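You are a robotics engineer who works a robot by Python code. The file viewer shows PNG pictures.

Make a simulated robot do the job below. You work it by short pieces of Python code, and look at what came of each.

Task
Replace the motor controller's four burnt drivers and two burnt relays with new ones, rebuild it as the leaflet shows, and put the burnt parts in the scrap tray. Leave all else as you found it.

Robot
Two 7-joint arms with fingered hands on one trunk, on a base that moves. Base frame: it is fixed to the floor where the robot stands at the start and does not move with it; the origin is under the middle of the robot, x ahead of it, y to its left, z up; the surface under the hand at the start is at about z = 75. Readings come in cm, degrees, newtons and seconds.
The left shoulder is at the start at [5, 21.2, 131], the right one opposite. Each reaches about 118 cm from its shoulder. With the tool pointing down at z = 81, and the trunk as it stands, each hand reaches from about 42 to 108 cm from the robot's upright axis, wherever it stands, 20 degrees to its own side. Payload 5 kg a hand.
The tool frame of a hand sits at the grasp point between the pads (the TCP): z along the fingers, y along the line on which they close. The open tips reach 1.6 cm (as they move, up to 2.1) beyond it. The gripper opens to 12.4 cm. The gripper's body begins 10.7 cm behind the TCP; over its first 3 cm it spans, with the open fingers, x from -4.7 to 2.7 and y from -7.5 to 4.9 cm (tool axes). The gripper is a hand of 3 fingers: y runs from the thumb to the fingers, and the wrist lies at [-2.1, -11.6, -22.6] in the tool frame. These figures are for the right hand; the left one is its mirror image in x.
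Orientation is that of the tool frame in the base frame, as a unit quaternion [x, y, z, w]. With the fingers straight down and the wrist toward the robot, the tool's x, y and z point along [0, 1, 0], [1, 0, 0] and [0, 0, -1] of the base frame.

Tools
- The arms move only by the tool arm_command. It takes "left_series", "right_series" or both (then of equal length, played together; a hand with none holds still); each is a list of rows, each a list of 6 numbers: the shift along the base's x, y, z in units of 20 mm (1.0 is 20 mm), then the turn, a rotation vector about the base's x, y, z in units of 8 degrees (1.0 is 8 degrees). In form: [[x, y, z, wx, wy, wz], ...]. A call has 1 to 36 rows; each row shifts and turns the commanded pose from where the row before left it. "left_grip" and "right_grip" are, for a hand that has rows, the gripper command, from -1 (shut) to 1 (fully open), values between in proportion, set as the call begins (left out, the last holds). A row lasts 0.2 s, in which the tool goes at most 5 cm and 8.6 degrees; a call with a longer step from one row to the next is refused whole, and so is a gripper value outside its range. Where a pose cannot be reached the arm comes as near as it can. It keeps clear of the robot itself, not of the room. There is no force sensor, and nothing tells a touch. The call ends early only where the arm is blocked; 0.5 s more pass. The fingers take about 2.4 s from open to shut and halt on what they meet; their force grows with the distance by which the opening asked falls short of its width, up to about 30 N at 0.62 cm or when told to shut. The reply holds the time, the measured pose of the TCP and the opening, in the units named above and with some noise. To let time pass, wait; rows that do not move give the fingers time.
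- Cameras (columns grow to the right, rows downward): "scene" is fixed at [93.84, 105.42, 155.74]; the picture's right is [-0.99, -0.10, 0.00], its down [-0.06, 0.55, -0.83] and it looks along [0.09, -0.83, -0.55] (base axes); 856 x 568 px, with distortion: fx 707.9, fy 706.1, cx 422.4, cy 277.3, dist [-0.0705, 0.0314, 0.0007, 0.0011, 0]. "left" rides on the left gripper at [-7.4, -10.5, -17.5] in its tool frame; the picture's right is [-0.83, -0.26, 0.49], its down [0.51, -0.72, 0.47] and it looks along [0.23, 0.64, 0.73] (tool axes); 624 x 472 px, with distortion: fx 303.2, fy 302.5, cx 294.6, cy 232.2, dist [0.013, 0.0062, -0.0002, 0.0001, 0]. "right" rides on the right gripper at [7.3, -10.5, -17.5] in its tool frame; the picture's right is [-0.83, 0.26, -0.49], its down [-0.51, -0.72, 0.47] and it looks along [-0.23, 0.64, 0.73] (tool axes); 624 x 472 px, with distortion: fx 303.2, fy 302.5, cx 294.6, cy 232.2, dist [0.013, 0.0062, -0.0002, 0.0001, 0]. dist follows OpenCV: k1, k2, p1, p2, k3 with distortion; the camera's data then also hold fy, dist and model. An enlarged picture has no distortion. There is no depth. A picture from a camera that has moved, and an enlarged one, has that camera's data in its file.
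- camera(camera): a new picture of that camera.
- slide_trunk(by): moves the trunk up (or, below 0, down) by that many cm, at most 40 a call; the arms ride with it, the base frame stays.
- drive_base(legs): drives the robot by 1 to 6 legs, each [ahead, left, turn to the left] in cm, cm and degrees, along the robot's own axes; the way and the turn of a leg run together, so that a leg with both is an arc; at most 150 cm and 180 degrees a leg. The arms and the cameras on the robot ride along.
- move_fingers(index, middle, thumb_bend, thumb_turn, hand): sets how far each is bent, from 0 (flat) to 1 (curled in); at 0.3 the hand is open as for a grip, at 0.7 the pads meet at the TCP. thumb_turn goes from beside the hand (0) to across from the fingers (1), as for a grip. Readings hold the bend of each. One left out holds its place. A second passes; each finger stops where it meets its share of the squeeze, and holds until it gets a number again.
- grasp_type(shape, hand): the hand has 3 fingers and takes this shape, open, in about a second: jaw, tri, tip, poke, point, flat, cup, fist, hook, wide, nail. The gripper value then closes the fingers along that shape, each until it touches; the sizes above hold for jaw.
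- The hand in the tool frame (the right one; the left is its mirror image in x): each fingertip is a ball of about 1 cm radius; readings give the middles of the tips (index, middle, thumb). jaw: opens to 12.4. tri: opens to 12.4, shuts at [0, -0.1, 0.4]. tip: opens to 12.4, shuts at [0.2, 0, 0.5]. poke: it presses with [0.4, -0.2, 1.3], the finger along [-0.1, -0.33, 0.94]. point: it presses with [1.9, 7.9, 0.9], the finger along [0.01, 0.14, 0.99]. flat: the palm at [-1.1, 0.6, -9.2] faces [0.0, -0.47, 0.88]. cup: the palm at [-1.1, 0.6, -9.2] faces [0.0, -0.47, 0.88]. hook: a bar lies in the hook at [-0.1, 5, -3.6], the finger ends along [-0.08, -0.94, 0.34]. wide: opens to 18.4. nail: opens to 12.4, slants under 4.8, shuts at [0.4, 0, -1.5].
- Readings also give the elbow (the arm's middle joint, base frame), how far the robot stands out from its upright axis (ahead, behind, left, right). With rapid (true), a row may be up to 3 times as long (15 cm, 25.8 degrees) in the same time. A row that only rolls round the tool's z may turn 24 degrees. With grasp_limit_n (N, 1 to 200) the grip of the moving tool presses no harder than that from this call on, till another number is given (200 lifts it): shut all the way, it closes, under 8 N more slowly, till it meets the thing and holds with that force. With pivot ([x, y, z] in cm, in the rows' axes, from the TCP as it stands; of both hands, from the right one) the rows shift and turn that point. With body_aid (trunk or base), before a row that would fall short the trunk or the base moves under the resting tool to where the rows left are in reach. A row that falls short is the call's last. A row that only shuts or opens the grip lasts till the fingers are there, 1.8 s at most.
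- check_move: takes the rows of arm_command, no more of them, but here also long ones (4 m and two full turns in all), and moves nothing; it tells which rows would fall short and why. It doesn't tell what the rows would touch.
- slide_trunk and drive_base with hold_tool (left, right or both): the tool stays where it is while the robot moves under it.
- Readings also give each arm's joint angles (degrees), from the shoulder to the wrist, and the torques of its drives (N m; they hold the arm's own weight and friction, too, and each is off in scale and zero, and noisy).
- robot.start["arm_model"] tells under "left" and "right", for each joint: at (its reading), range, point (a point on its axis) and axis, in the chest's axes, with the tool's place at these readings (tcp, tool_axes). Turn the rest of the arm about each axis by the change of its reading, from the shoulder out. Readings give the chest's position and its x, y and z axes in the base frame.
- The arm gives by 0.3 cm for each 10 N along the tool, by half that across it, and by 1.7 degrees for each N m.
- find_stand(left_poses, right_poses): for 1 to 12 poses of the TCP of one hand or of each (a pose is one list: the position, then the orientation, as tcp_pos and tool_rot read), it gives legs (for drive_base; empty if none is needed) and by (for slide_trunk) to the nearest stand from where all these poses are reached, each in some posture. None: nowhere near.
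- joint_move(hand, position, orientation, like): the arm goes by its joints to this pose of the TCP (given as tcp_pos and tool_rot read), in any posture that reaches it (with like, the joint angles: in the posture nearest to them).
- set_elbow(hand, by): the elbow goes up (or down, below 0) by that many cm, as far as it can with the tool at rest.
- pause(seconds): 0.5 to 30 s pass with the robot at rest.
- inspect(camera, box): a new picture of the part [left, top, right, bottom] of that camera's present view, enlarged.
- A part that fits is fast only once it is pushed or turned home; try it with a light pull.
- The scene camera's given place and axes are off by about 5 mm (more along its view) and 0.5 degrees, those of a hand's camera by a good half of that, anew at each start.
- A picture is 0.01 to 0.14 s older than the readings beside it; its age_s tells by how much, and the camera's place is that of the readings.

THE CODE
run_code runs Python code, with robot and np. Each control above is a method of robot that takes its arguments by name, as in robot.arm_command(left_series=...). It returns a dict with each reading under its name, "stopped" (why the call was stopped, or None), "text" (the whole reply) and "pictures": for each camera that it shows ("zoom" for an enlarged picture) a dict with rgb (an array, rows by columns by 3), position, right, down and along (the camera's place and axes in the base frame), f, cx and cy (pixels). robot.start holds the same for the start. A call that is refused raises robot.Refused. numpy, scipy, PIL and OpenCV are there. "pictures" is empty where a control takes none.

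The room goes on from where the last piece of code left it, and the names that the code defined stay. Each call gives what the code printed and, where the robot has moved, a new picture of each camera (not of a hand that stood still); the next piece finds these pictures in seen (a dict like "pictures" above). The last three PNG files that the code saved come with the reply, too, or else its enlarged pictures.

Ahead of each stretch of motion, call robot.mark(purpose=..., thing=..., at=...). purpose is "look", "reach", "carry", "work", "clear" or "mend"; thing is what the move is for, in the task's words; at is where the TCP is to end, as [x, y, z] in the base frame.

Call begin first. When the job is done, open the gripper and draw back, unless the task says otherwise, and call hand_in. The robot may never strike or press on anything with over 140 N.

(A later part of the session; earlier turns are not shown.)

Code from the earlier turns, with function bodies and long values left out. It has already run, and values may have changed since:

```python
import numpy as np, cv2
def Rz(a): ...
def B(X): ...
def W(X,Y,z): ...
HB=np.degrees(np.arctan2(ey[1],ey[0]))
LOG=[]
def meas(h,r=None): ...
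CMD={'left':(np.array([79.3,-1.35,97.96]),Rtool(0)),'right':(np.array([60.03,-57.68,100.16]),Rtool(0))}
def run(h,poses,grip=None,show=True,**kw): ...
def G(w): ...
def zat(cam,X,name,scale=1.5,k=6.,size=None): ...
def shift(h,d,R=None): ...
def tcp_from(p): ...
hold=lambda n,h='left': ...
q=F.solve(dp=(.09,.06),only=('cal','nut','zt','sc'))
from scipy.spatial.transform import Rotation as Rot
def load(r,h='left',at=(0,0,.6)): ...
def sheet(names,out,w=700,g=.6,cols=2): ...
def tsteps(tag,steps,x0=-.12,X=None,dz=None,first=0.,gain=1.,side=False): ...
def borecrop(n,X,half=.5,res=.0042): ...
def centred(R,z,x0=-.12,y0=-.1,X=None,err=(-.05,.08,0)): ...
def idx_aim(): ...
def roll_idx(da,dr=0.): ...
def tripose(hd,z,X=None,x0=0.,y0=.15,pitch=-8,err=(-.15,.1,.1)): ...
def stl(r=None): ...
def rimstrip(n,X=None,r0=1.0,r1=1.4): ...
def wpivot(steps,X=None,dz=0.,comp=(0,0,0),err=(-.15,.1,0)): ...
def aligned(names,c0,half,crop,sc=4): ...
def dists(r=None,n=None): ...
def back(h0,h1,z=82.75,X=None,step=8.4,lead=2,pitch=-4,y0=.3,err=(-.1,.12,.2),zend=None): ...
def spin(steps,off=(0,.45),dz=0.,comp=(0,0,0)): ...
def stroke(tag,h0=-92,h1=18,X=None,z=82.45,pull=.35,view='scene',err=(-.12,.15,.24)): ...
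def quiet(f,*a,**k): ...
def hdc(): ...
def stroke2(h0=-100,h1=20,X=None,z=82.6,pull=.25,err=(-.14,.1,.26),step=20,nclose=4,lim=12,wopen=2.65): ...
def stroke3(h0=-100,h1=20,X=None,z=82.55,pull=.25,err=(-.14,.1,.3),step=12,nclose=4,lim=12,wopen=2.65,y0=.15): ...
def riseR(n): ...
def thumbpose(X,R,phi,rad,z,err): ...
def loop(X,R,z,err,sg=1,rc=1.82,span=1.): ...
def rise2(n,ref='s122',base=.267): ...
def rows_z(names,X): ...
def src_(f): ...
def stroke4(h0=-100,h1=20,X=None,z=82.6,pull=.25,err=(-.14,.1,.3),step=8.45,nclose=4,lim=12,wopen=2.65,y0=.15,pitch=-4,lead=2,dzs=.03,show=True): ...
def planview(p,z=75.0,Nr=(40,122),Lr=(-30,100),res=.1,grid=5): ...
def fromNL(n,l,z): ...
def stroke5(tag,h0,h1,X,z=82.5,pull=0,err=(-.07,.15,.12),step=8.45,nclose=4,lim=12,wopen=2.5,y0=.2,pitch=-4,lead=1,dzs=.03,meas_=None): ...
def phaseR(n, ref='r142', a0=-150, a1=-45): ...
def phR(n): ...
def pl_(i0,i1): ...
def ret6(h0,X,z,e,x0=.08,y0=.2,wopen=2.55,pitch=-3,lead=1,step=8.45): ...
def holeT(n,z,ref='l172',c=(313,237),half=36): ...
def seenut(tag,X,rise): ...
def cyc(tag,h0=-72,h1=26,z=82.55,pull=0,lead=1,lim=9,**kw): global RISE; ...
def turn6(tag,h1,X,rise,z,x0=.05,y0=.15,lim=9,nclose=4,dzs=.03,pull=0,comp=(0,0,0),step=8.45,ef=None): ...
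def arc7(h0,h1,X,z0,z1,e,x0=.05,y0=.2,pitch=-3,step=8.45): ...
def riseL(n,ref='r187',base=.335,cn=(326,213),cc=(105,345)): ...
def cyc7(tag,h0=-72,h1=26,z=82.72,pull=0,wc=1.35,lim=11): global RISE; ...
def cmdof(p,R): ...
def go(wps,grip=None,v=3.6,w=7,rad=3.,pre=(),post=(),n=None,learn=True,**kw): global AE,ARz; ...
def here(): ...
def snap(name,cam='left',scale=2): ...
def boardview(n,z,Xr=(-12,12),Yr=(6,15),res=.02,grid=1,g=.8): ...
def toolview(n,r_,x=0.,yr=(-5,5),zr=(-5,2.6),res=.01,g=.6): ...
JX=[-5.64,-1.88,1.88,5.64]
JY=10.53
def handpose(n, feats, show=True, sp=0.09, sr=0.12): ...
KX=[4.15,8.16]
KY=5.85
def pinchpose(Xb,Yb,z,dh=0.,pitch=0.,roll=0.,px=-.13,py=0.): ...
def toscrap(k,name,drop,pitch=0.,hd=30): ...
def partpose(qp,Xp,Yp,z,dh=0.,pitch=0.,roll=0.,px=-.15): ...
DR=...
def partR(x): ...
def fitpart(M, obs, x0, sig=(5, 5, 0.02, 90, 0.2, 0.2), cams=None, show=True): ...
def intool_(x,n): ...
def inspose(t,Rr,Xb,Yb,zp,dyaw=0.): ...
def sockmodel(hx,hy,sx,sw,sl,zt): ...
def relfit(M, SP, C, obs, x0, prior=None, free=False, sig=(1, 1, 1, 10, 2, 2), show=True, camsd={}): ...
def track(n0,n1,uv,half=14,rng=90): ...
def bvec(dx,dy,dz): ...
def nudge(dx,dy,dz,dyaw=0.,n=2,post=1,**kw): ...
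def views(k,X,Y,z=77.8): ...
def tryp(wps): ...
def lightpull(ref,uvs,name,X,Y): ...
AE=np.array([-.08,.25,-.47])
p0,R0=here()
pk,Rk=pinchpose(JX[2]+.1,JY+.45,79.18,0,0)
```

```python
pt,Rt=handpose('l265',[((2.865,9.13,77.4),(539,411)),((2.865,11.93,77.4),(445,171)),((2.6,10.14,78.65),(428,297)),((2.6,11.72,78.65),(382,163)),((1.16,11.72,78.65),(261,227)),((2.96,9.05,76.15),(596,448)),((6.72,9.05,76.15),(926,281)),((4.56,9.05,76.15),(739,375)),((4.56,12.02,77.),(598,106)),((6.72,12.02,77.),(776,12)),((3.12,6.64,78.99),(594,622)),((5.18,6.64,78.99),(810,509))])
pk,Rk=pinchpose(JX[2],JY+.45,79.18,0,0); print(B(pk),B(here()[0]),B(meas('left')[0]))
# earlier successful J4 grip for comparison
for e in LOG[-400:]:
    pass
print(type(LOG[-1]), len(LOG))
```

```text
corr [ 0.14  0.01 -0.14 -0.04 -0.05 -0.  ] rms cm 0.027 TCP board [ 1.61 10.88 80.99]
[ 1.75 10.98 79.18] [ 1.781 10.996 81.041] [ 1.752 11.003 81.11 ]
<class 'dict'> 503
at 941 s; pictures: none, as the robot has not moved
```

```python
robot.mark(purpose='reach',thing='burnt driver J3',at=list(np.round(pk,1)))
d=B(pk)-B(pt); p,R=CMD['left']; ps=[(p+bvec(d[0],d[1],d[2]*f),R) for f in(.4,.8,1)]
r=quiet(run,'left',ps,show=False); stl()
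zat('right',W(JX[2],JY,78.5),'r266',1.5,12)
assert abs(load(r)[0][2])<4
r=quiet(run,'left',hold(4),grip=-1,grasp_limit_n=22,show=False); stl()
zat('left',W(JX[2]+.8,JY-.8,78.),'l267',1.5,5); zat('right',W(JX[2],JY,78.5),'r267',1.5,12); zat('scene',W(JX[2]+1,JY-1,78.5),'s267',1.,12)
```

```text
941.9 [94.32, -54.58, 79.06] hd -59 w 2.32 I -0.25 2.14 0.52 T 0.03 -2.3 0.38 F [ 0.  -0.2 -0.1] el 118.44
943.6 [94.29, -54.56, 79.06] hd -58 w 0.97 I -0.28 1.41 0.5 T 0.1 -1.61 0.28 F [-0.4  1.1  0.6] el 118.44
at 944 s; pictures: scene, left, l267.png, r267.png, s267.png
```

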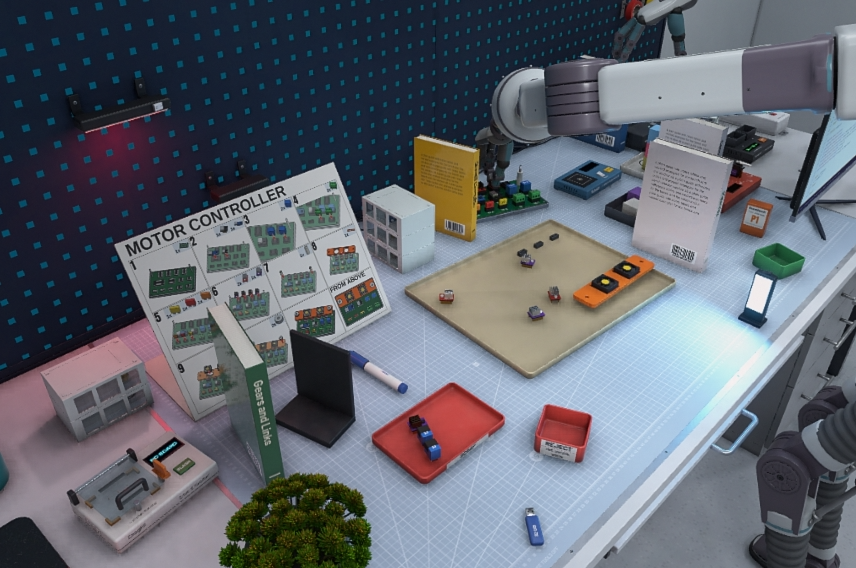

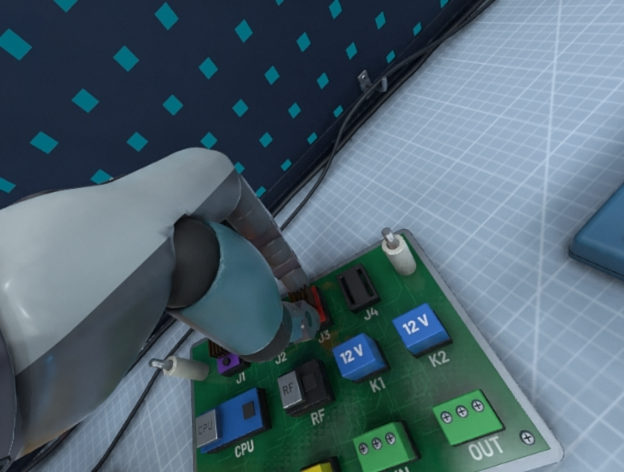

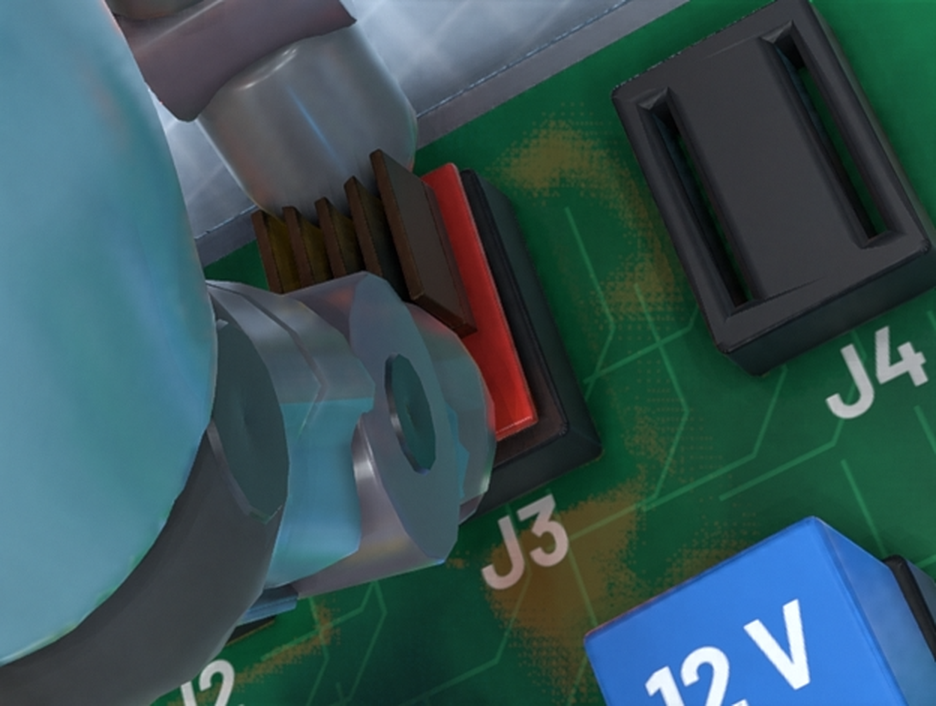

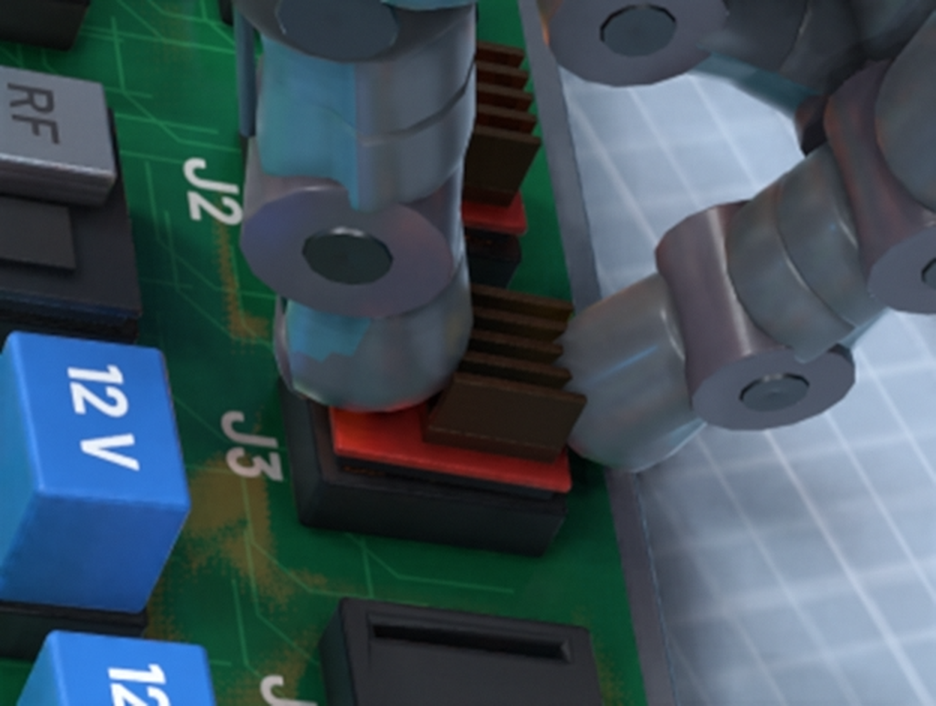

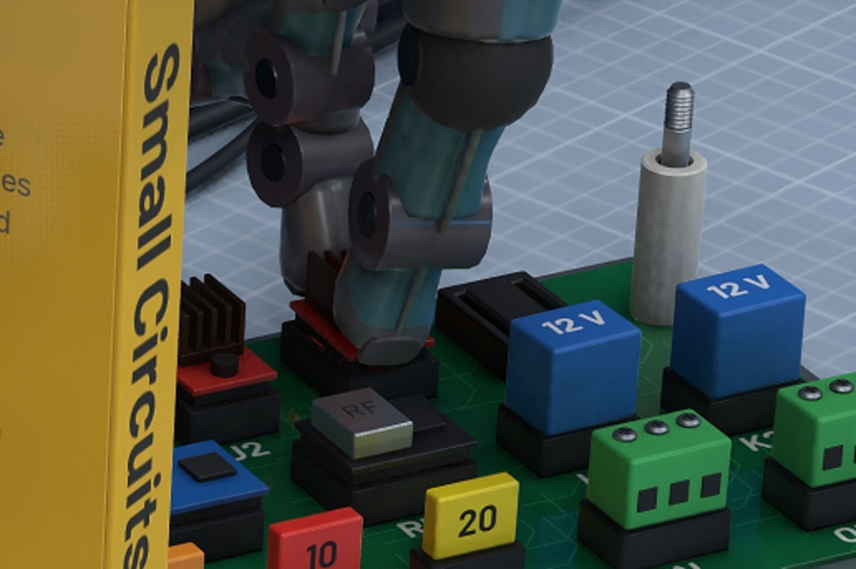

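```python
robot.mark(purpose='work',thing='burnt driver J3',at=list(np.round(here()[0]+[0,0,2],1)))
r=quiet(run,'left',[shift('left',[0,0,d]) for d in(.3,.8,1.4,2.0)],show=False); stl()
zat('scene',W(JX[2]+1,JY-1,78.5),'s268',1.,12); zat('right',W(JX[2],JY,78.5),'r268',1.5,12); zat('left',W(JX[2]+.8,JY-.8,79.),'l268',1.5,5)
for uv in [(680,95),(655,428),(570,325),(225,362)]: print(np.round(track('s267','s268',uv,rng=12)[0]-uv,1))
```

```text
944.9 [94.29, -54.71, 81.16] hd -59 w 0.97 I -0.42 1.36 0.5 T 0.22 -1.52 0.27 F [-0.  -0.8 -0.5] el 119.61
[ 0. -0.]
[-0.  0.]
[-0.  0.]
[0.1 0. ]
at 945 s; pictures: scene, left, s268.png, r268.png, l268.png
```

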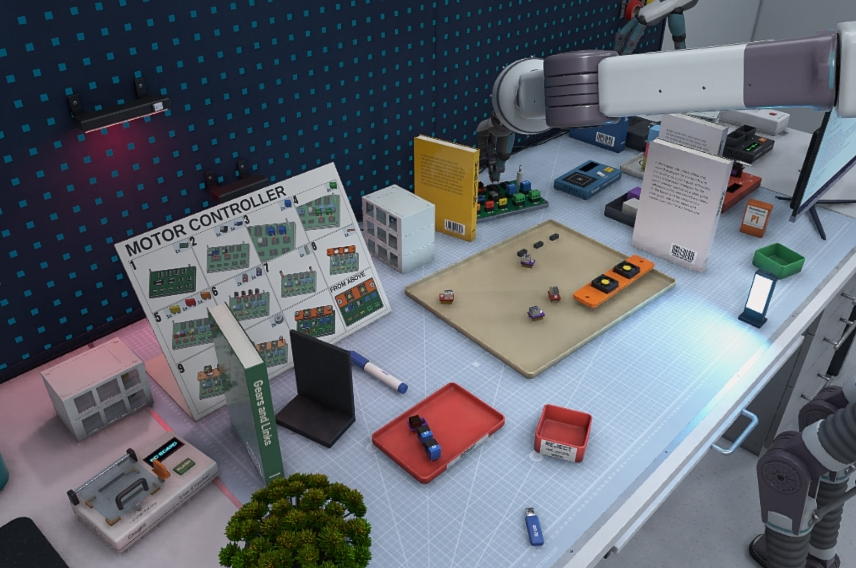

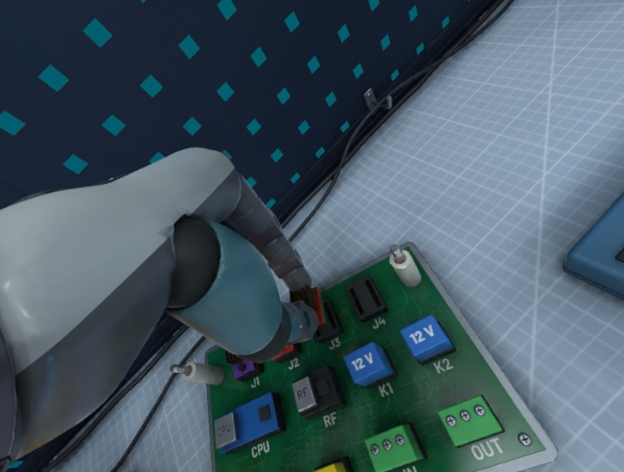

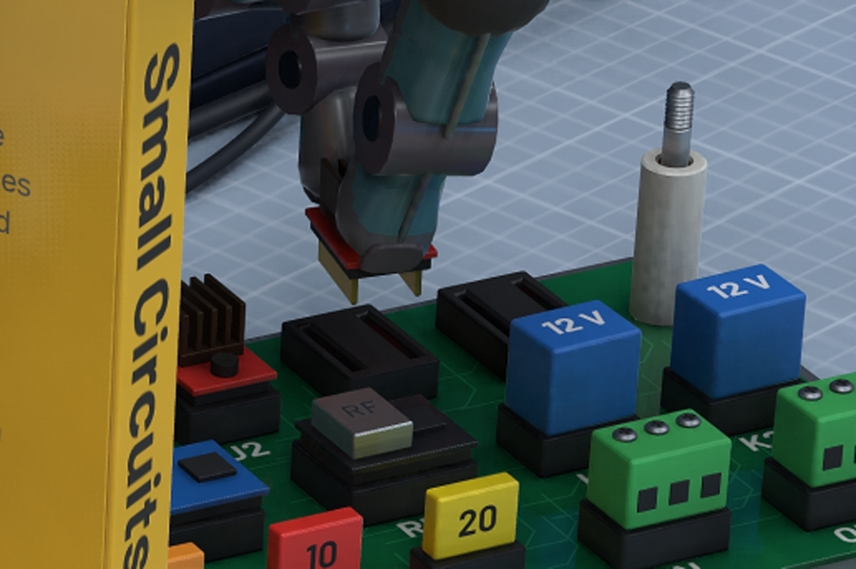

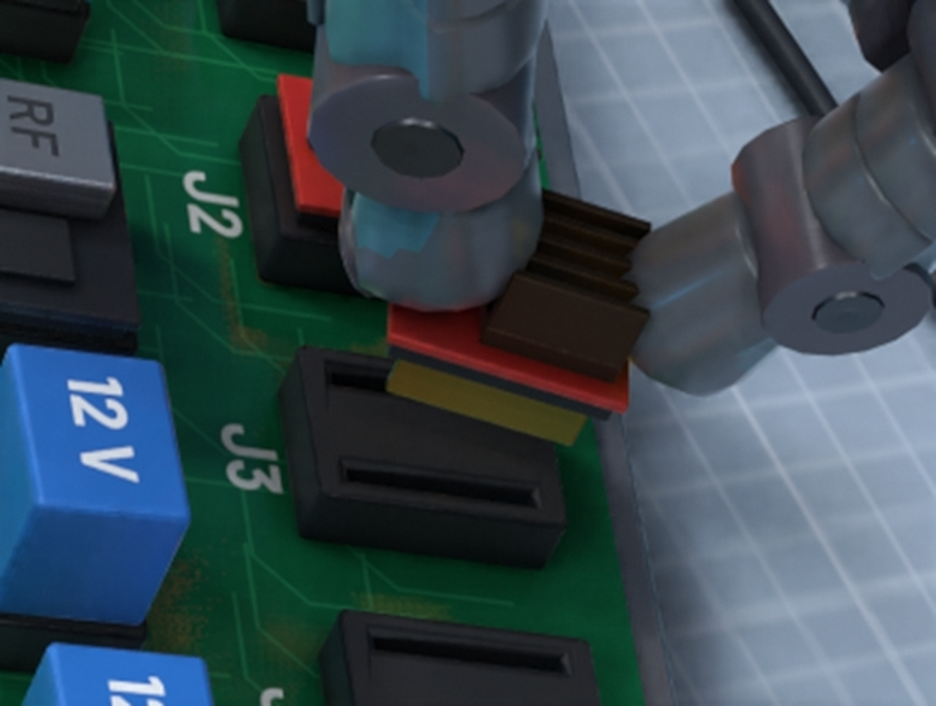

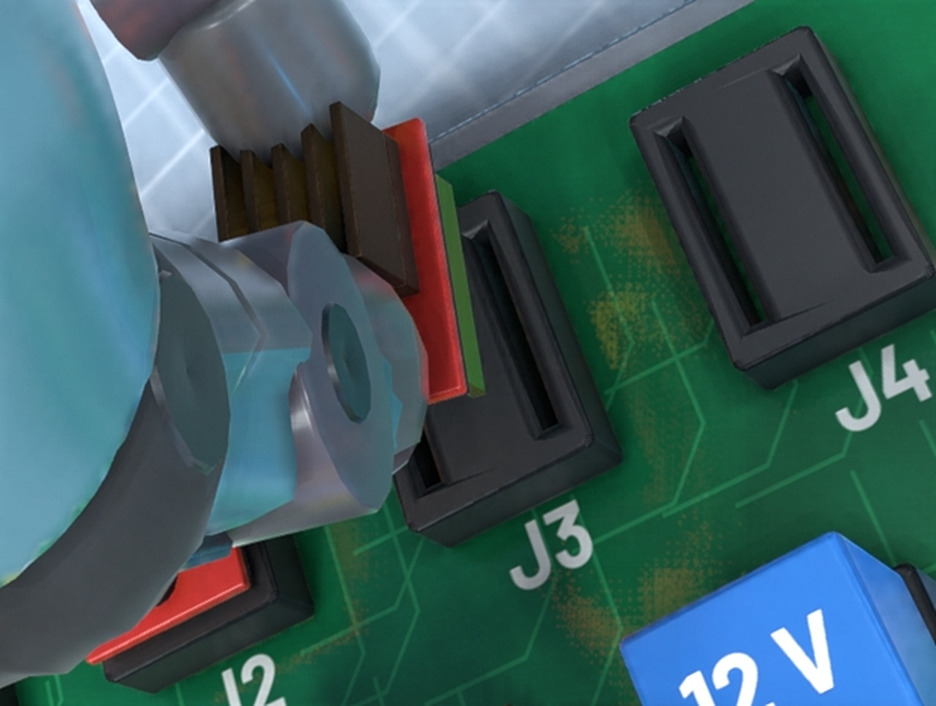

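```python
xx=fitpart(DR,{'l268':{'hsBR':(337,101),'hsBL':(210,148),'pcbBR':(420,118),'pcbFR':(466,392),'pBR':(451,181),'pFR':(485,391),'hbFR':(416,293)},'r268':{'pcbFR':(388,337),'pcbBR':(627,405),'hsBR':(648,310),'hsFR':(515,274),'hbBR':(616,380),'hbFR':(481,340),'pFR':(386,392),'pBR':(571,447)}},[*W(JX[2],JY,78.4),HB-90,0,0],sig=(5,5,5,90,10,10),cams={'r268':.2})
t,Rr=intool_(xx,'l268')
r=toscrap(3,'burnt driver J3',2.75,0)
```

```text
part [  94.11  -54.44   78.38 -159.26    0.6    -1.69] +- [0.06 0.03 0.11 0.45 0.44 0.57] off [ 0.   -0.   -0.14 -0.04] res [[-0.01, 0.01, -0.01, 0.0, -0.03, -0.03, -0.03, -0.02, -0.0, 0.01, 0.02, 0.01, 0.06, 0.01], [0.02, -0.02, 0.03, 0.01, 0.01, 0.02, -0.02, -0.04, -0.05, 0.05, -0.04, 0.06, 0.02, -0.03, 0.03, -0.05]]
  in tool: pins [-0.05 -0.35  2.74]  at 2.2 up [ 0.01 -0.36  0.54]  yaw -10.7  up axis [ 0.03  -0.005 -1.   ]
rows 23 clear (np.float64(5.3), 'wall') row 0 q [  88.   91. -109.  110.   32.  -63.  119.]
   err [ 0.03  0.38 -0.45] [-0.06 -0.1   0.16]
950.1 [99.57, 23.34, 77.93] hd 30 w 0.93 I -0.42 1.36 0.5 T 0.02 -1.48 0.31 F [0.8 0.8 1.7] el 128.78
951.9 [99.58, 23.31, 77.89] hd 30 w 2.69 I -0.18 2.29 0.56 T 0.09 -2.4 0.3 F [1.  0.3 1.2] el 128.78
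at 952 s; pictures: scene, left, s_scrap3.png
```

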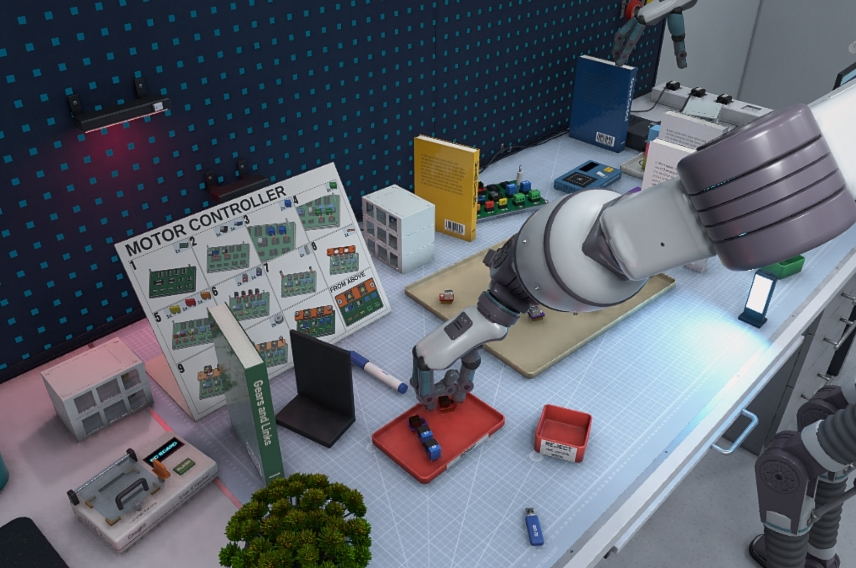

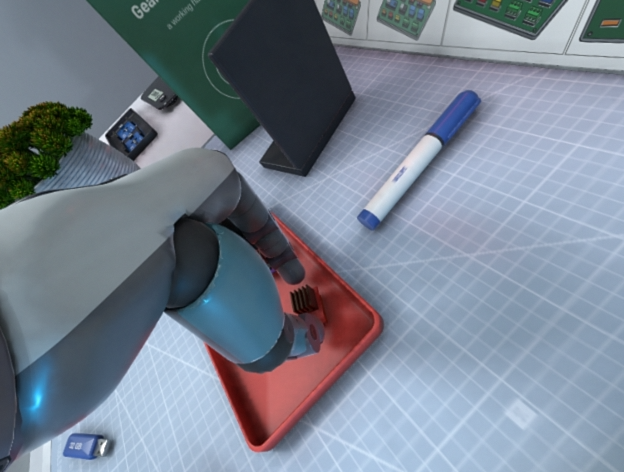

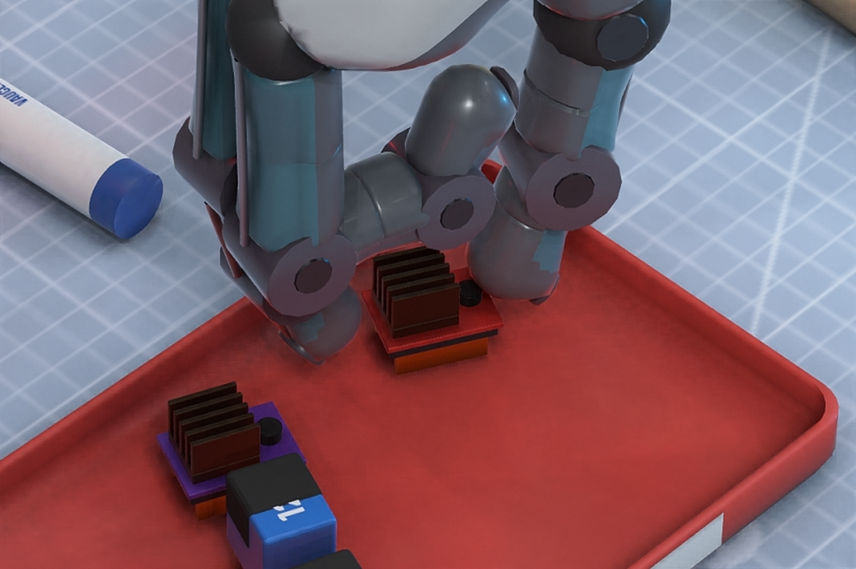

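```python
p0,R0=here(); pk,Rk=partpose(q['P1'],0,.43,77.92,7,0,0,px=-.1)
robot.mark(purpose='reach',thing='new purple driver',at=list(np.round(pk,1)))
r=go([(p0+[0,0,6],R0),(pk+[0,0,6.5],Rk),(pk+[0,0,2.0],Rk)],v=4.2,rad=4)
Kc=np.array([*q['P1'][:2],76.5]); zat('left',Kc,'l270',1.5,6); zat('scene',Kc,'s270',1.,14)
```

```text
rows 11 clear (np.float64(7.2), 'bookend') row 0 q [ 80.  67. -93. 124.  37. -99. 139.]
   err [ 0.14  0.32 -0.45] [ 0.1  -0.05  0.27]
954.6 [85.11, -2.77, 79.88] hd 34 w 2.64 I -0.18 2.29 0.56 T 0.09 -2.4 0.3 F [0.4 1.2 1.8] el 119.02
at 955 s; pictures: scene, left, l270.png, s270.png
```

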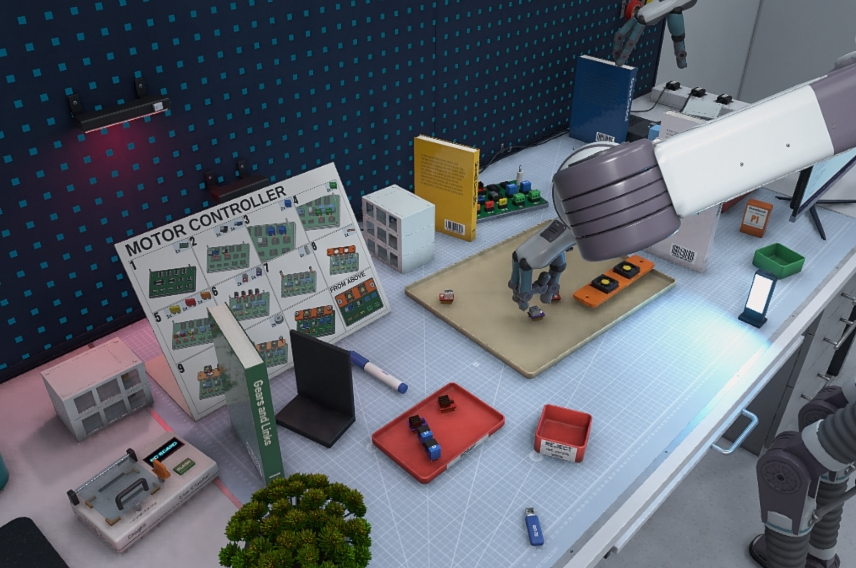

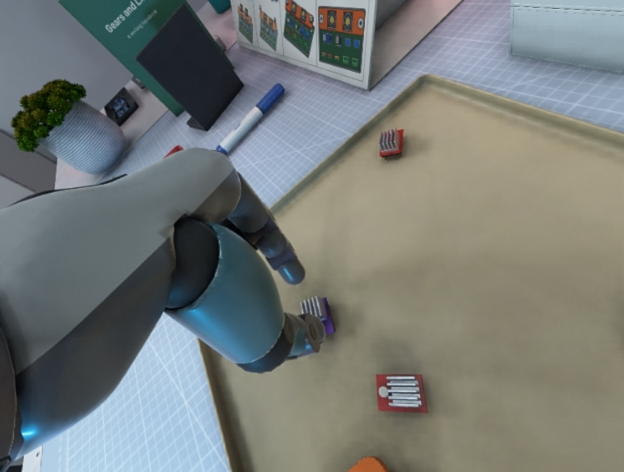

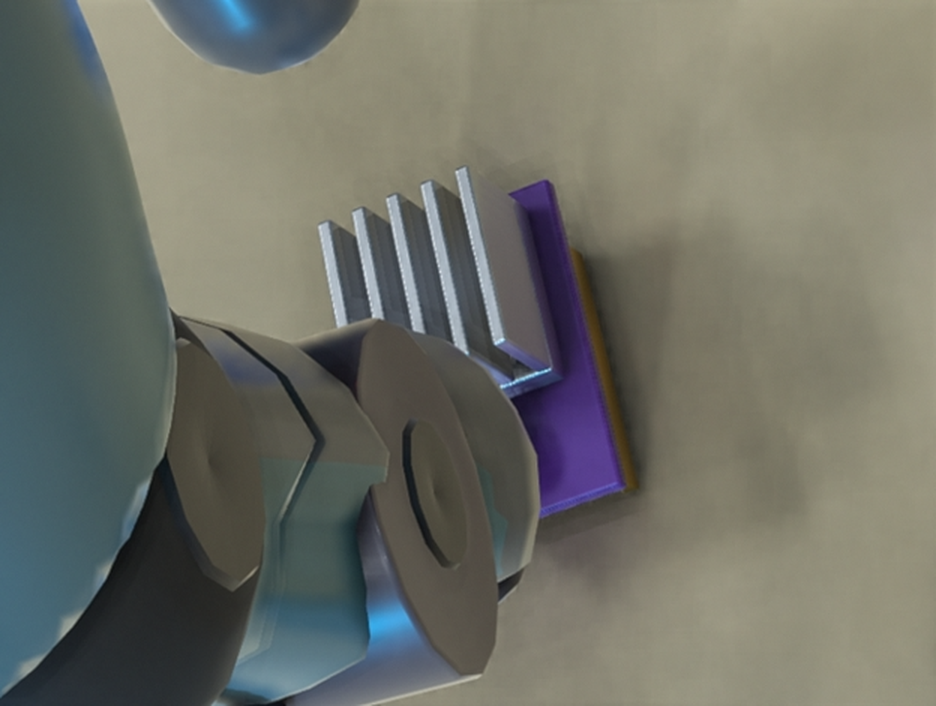

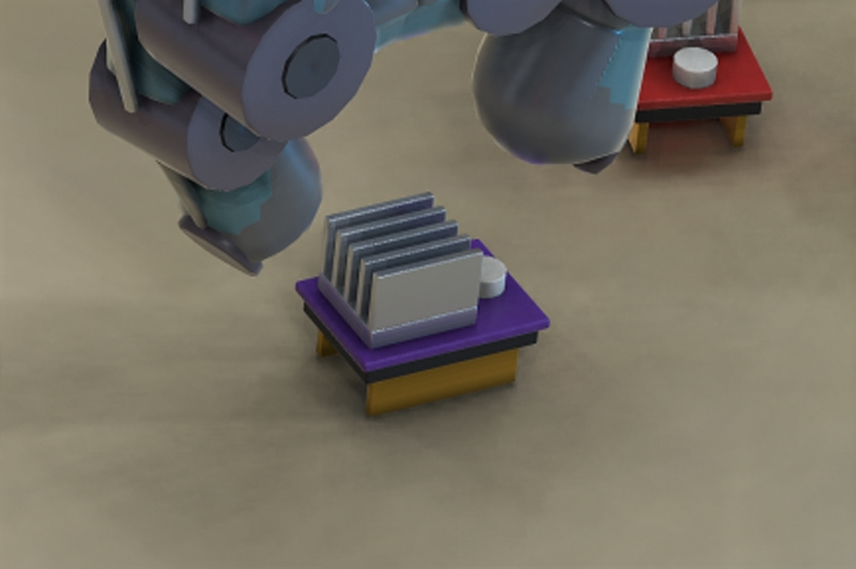

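```python
x=fitpart(DR,{'l270':{'hsBL':(318,223),'hsBR':(467,166),'hsFR':(504,340),'hbFR':(561,378),'pcbBR':(549,179),'pcbFR':(624,485),'pBR':(581,253),'pFR':(638,486)},
 's270':{'hsBL':(376,275),'hsFL':(483,251),'hsBR':(325,216),'hsFR':(431,191),'pcbBL':(363,366),'pcbFL':(549,320),'pcbBR':(295,283),'pBL':(369,416),'pFL':(514,383)}},[*q['P1'][:2],75.14,q['P1'][2],0,0])
t,Rr=intool_(x,'l270'); pc,Rc_=tcp_from('l270')
pk,Rk=partpose(np.array([x[0],x[1],x[3]]),0,.43,77.92,7,0,0,px=-.1); print(pk,pk-pc,pk-here()[0])
```

```text
part [ 84.65  -2.98  75.14 -63.15   0.1    0.03] +- [0.01 0.01 0.02 0.31 0.17 0.18] off [ 0.    0.   -0.01 -0.03] res [[0.01, -0.01, -0.02, -0.01, -0.01, -0.01, 0.05, 0.01, -0.01, -0.01, -0.03, 0.01, 0.0, -0.0, 0.01, 0.02], [0.0, 0.01, -0.02, 0.0, 0.0, -0.0, -0.01, 0.01, 0.01, -0.0, 0.01, 0.02, -0.01, 0.01, 0.0, -0.01, 0.01, -0.04]]
  in tool: pins [ 0.1  -0.53  4.66]  at 2.2 up [ 0.1  -0.53  2.46]  yaw -7.3  up axis [-0.002  0.    -1.   ]
[84.976 -2.701 77.92 ] [-0.157  0.062 -1.881] [-0.099  0.061 -1.972]
at 955 s; pictures: none, as the robot has not moved
```

```python
def descend_grip(pk,pc,Kc,k,lim=18,op=2.4,dyaw=0.):
    d=pk-(pc+here()[0]+meas('left')[0])/3; p,R=CMD['left']
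    ps=[(p+d*[1,1,f],Rz(dyaw)@R) for f in(.4,.8,1)]
    r=quiet(run,'left',ps,grip=G(op),show=False); stl()
    zat('left',Kc,'l%da'%k,1.5,6)
    assert abs(load(r)[0][2])<4.5
    r=quiet(run,'left',hold(4),grip=-1,grasp_limit_n=lim,show=False); stl()
    zat('left',Kc,'l%d'%k,1.5,6); zat('scene',Kc,'s%d'%k,1.,14)
descend_grip(pk,pc,Kc,271,20)
```

```text
955.6 [84.86, -2.74, 77.86] hd 34 w 2.43 I -0.17 2.22 0.5 T -0.04 -2.31 0.31 F [0.8 0.9 0.7] el 118.78
957.3 [84.86, -2.74, 77.85] hd 34 w 0.82 I -0.35 1.23 0.54 T 0.05 -1.64 0.23 F [0.4 1.1 1.6] el 118.43
at 957 s; pictures: scene, left, l271a.png, l271.png, s271.png
```

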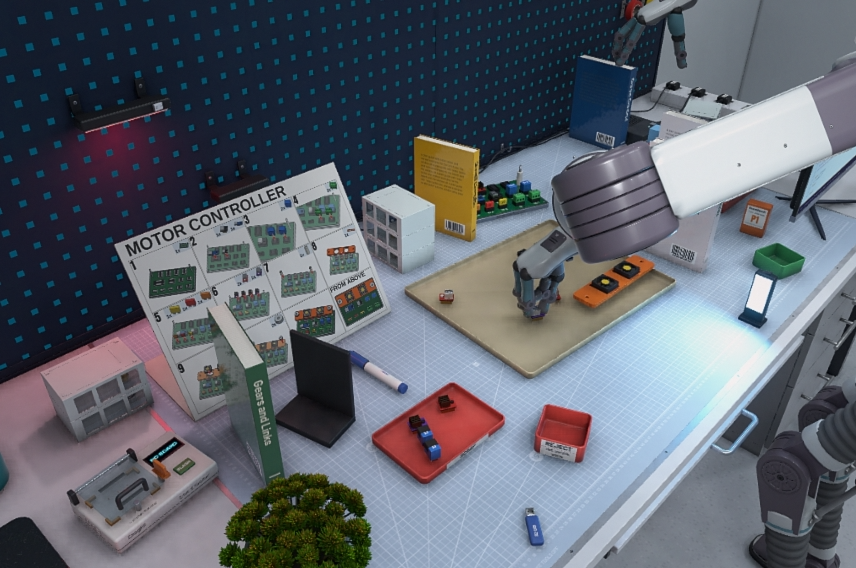

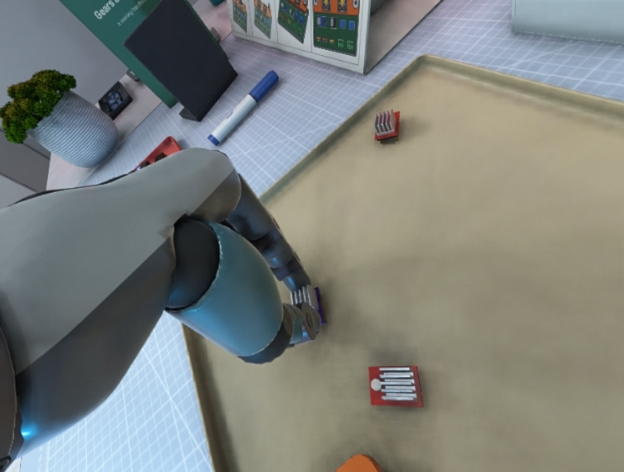

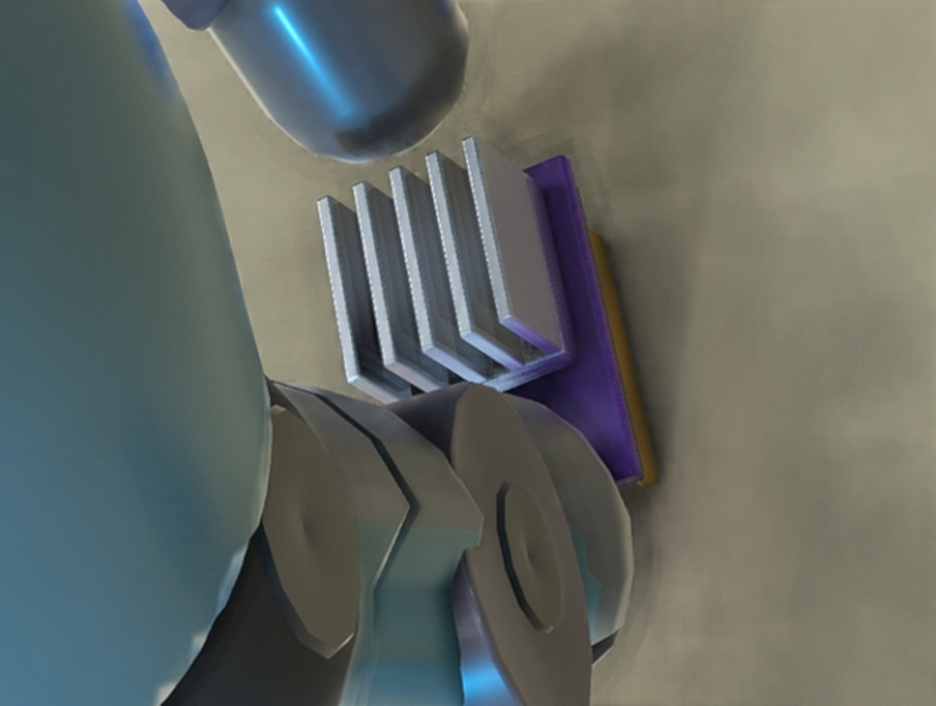

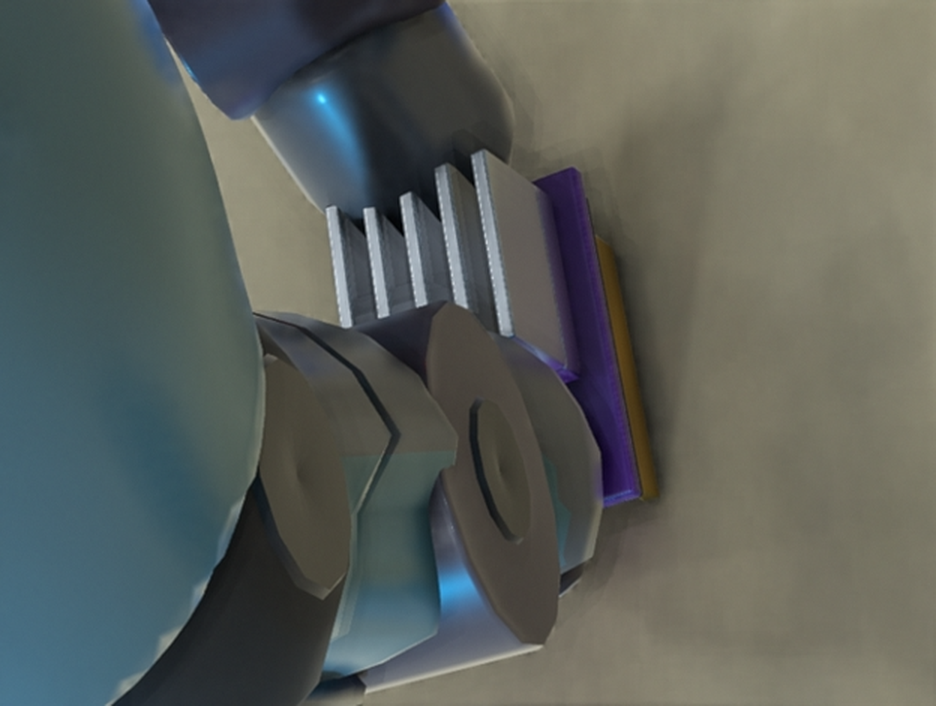

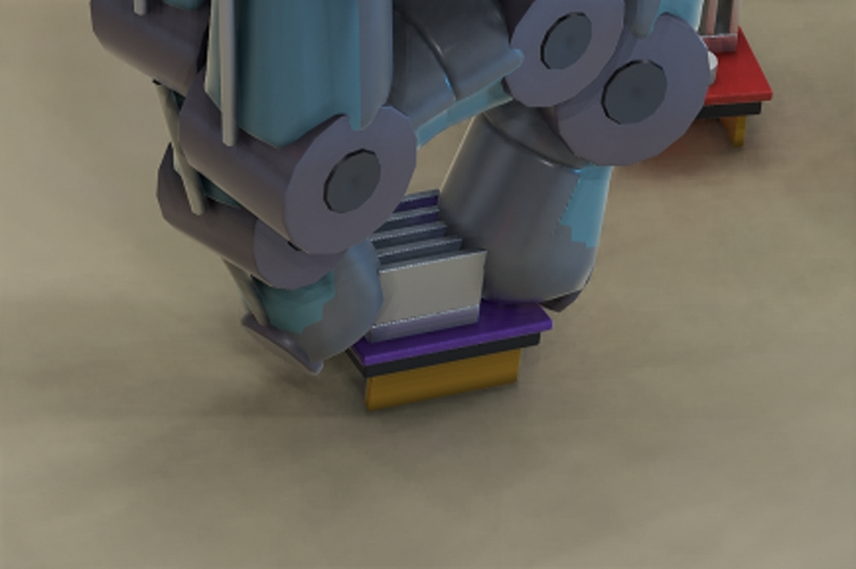

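```python
x=fitpart(DR,{'l271':{'hsBL':(326,208),'hsBR':(484,148),'hsFR':(513,334),'hbFR':(578,377),'pcbBR':(578,167),'pcbFR':(641,494),'pBR':(610,240),'pFR':(659,497)},
 's271':{'hsBL':(381,269),'hsFL':(487,250),'hsFR':(439,189),'pcbBL':(362,359),'pcbFL':(552,320),'pBL':(367,411),'pFL':(517,382)}},[*q['P1'][:2],75.14,q['P1'][2],0,0],sig=(5,5,.03,90,2,2))
t,Rr=intool_(x,'l271'); IN=(t,Rr)
def toboard(IN,X,Y,name,zp=77.85,via=True,dry=False):
    global AE
    p0,R0=here(); pk,Rk=inspose(*IN,X+.1,Y,zp); print('TCP board',np.round(B(pk),2))
    robot.mark(purpose='carry',thing=name,at=list(np.round(pk,1)))
    dAE=np.array([0,.27,-.4])-AE
    Rm=Rot.from_matrix(R0); Rm=(Rot.from_rotvec((Rot.from_matrix(Rk)*Rm.inv()).as_rotvec()*.6)*Rm).as_matrix()
    wps=[(p0+[0,0,5],R0)]+([(fromNL(84,30,87),Rm)] if via else [])+[(pk-dAE+[0,0,5.5],Rk),(pk-dAE,Rk)]
    return go(wps,v=4.0,rad=4,post=1,dry=dry)
r=toboard(IN,JX[3],JY,'new purple driver')
def views(k,X,Y,z=77.8):
    zat('left',W(X+.4,Y+.1,z),'l%d'%k,2,7); zat('scene',W(X,Y,z),'s%d'%k,1.5,22); zat('right',W(X,Y+.3,z),'r%d'%k,2,15)
views(272,JX[3],JY)
```

```text
part [ 84.76  -3.1   75.15 -65.38   1.32  -0.03] +- [0.01 0.02 0.03 0.34 0.33 0.47] off [ 0.   -0.    0.14  0.02] res [[0.01, -0.02, -0.02, 0.01, 0.01, 0.01, 0.06, 0.01, -0.04, -0.02, -0.03, -0.01, 0.0, 0.04, 0.01, -0.02], [-0.03, 0.0, -0.01, -0.01, -0.01, 0.0, 0.02, 0.0, 0.01, 0.04, 0.02, -0.02, -0.01, -0.01]]
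  in tool: pins [-0.12 -0.42  2.74]  at 2.2 up [-0.12 -0.46  0.54]  yaw -9.6  up axis [ 0.002 -0.02  -1.   ]
TCP board [ 5.55 10.98 80.58]
rows 19 clear (np.float64(6.3), 'wall') row 16 q [ 93.  21. -95.  64.  51. -47.  53.]
   err [ 0.06  0.46 -0.55] [-0.14  0.1   0.45]
961.6 [91.23, -56.25, 80.43] hd -49 w 0.81 I -0.35 1.23 0.54 T -0.07 -1.67 0.22 F [-0.1  0.3  0.6] el 116.9
at 962 s; pictures: scene, left, l272.png, s272.png, r272.png
```

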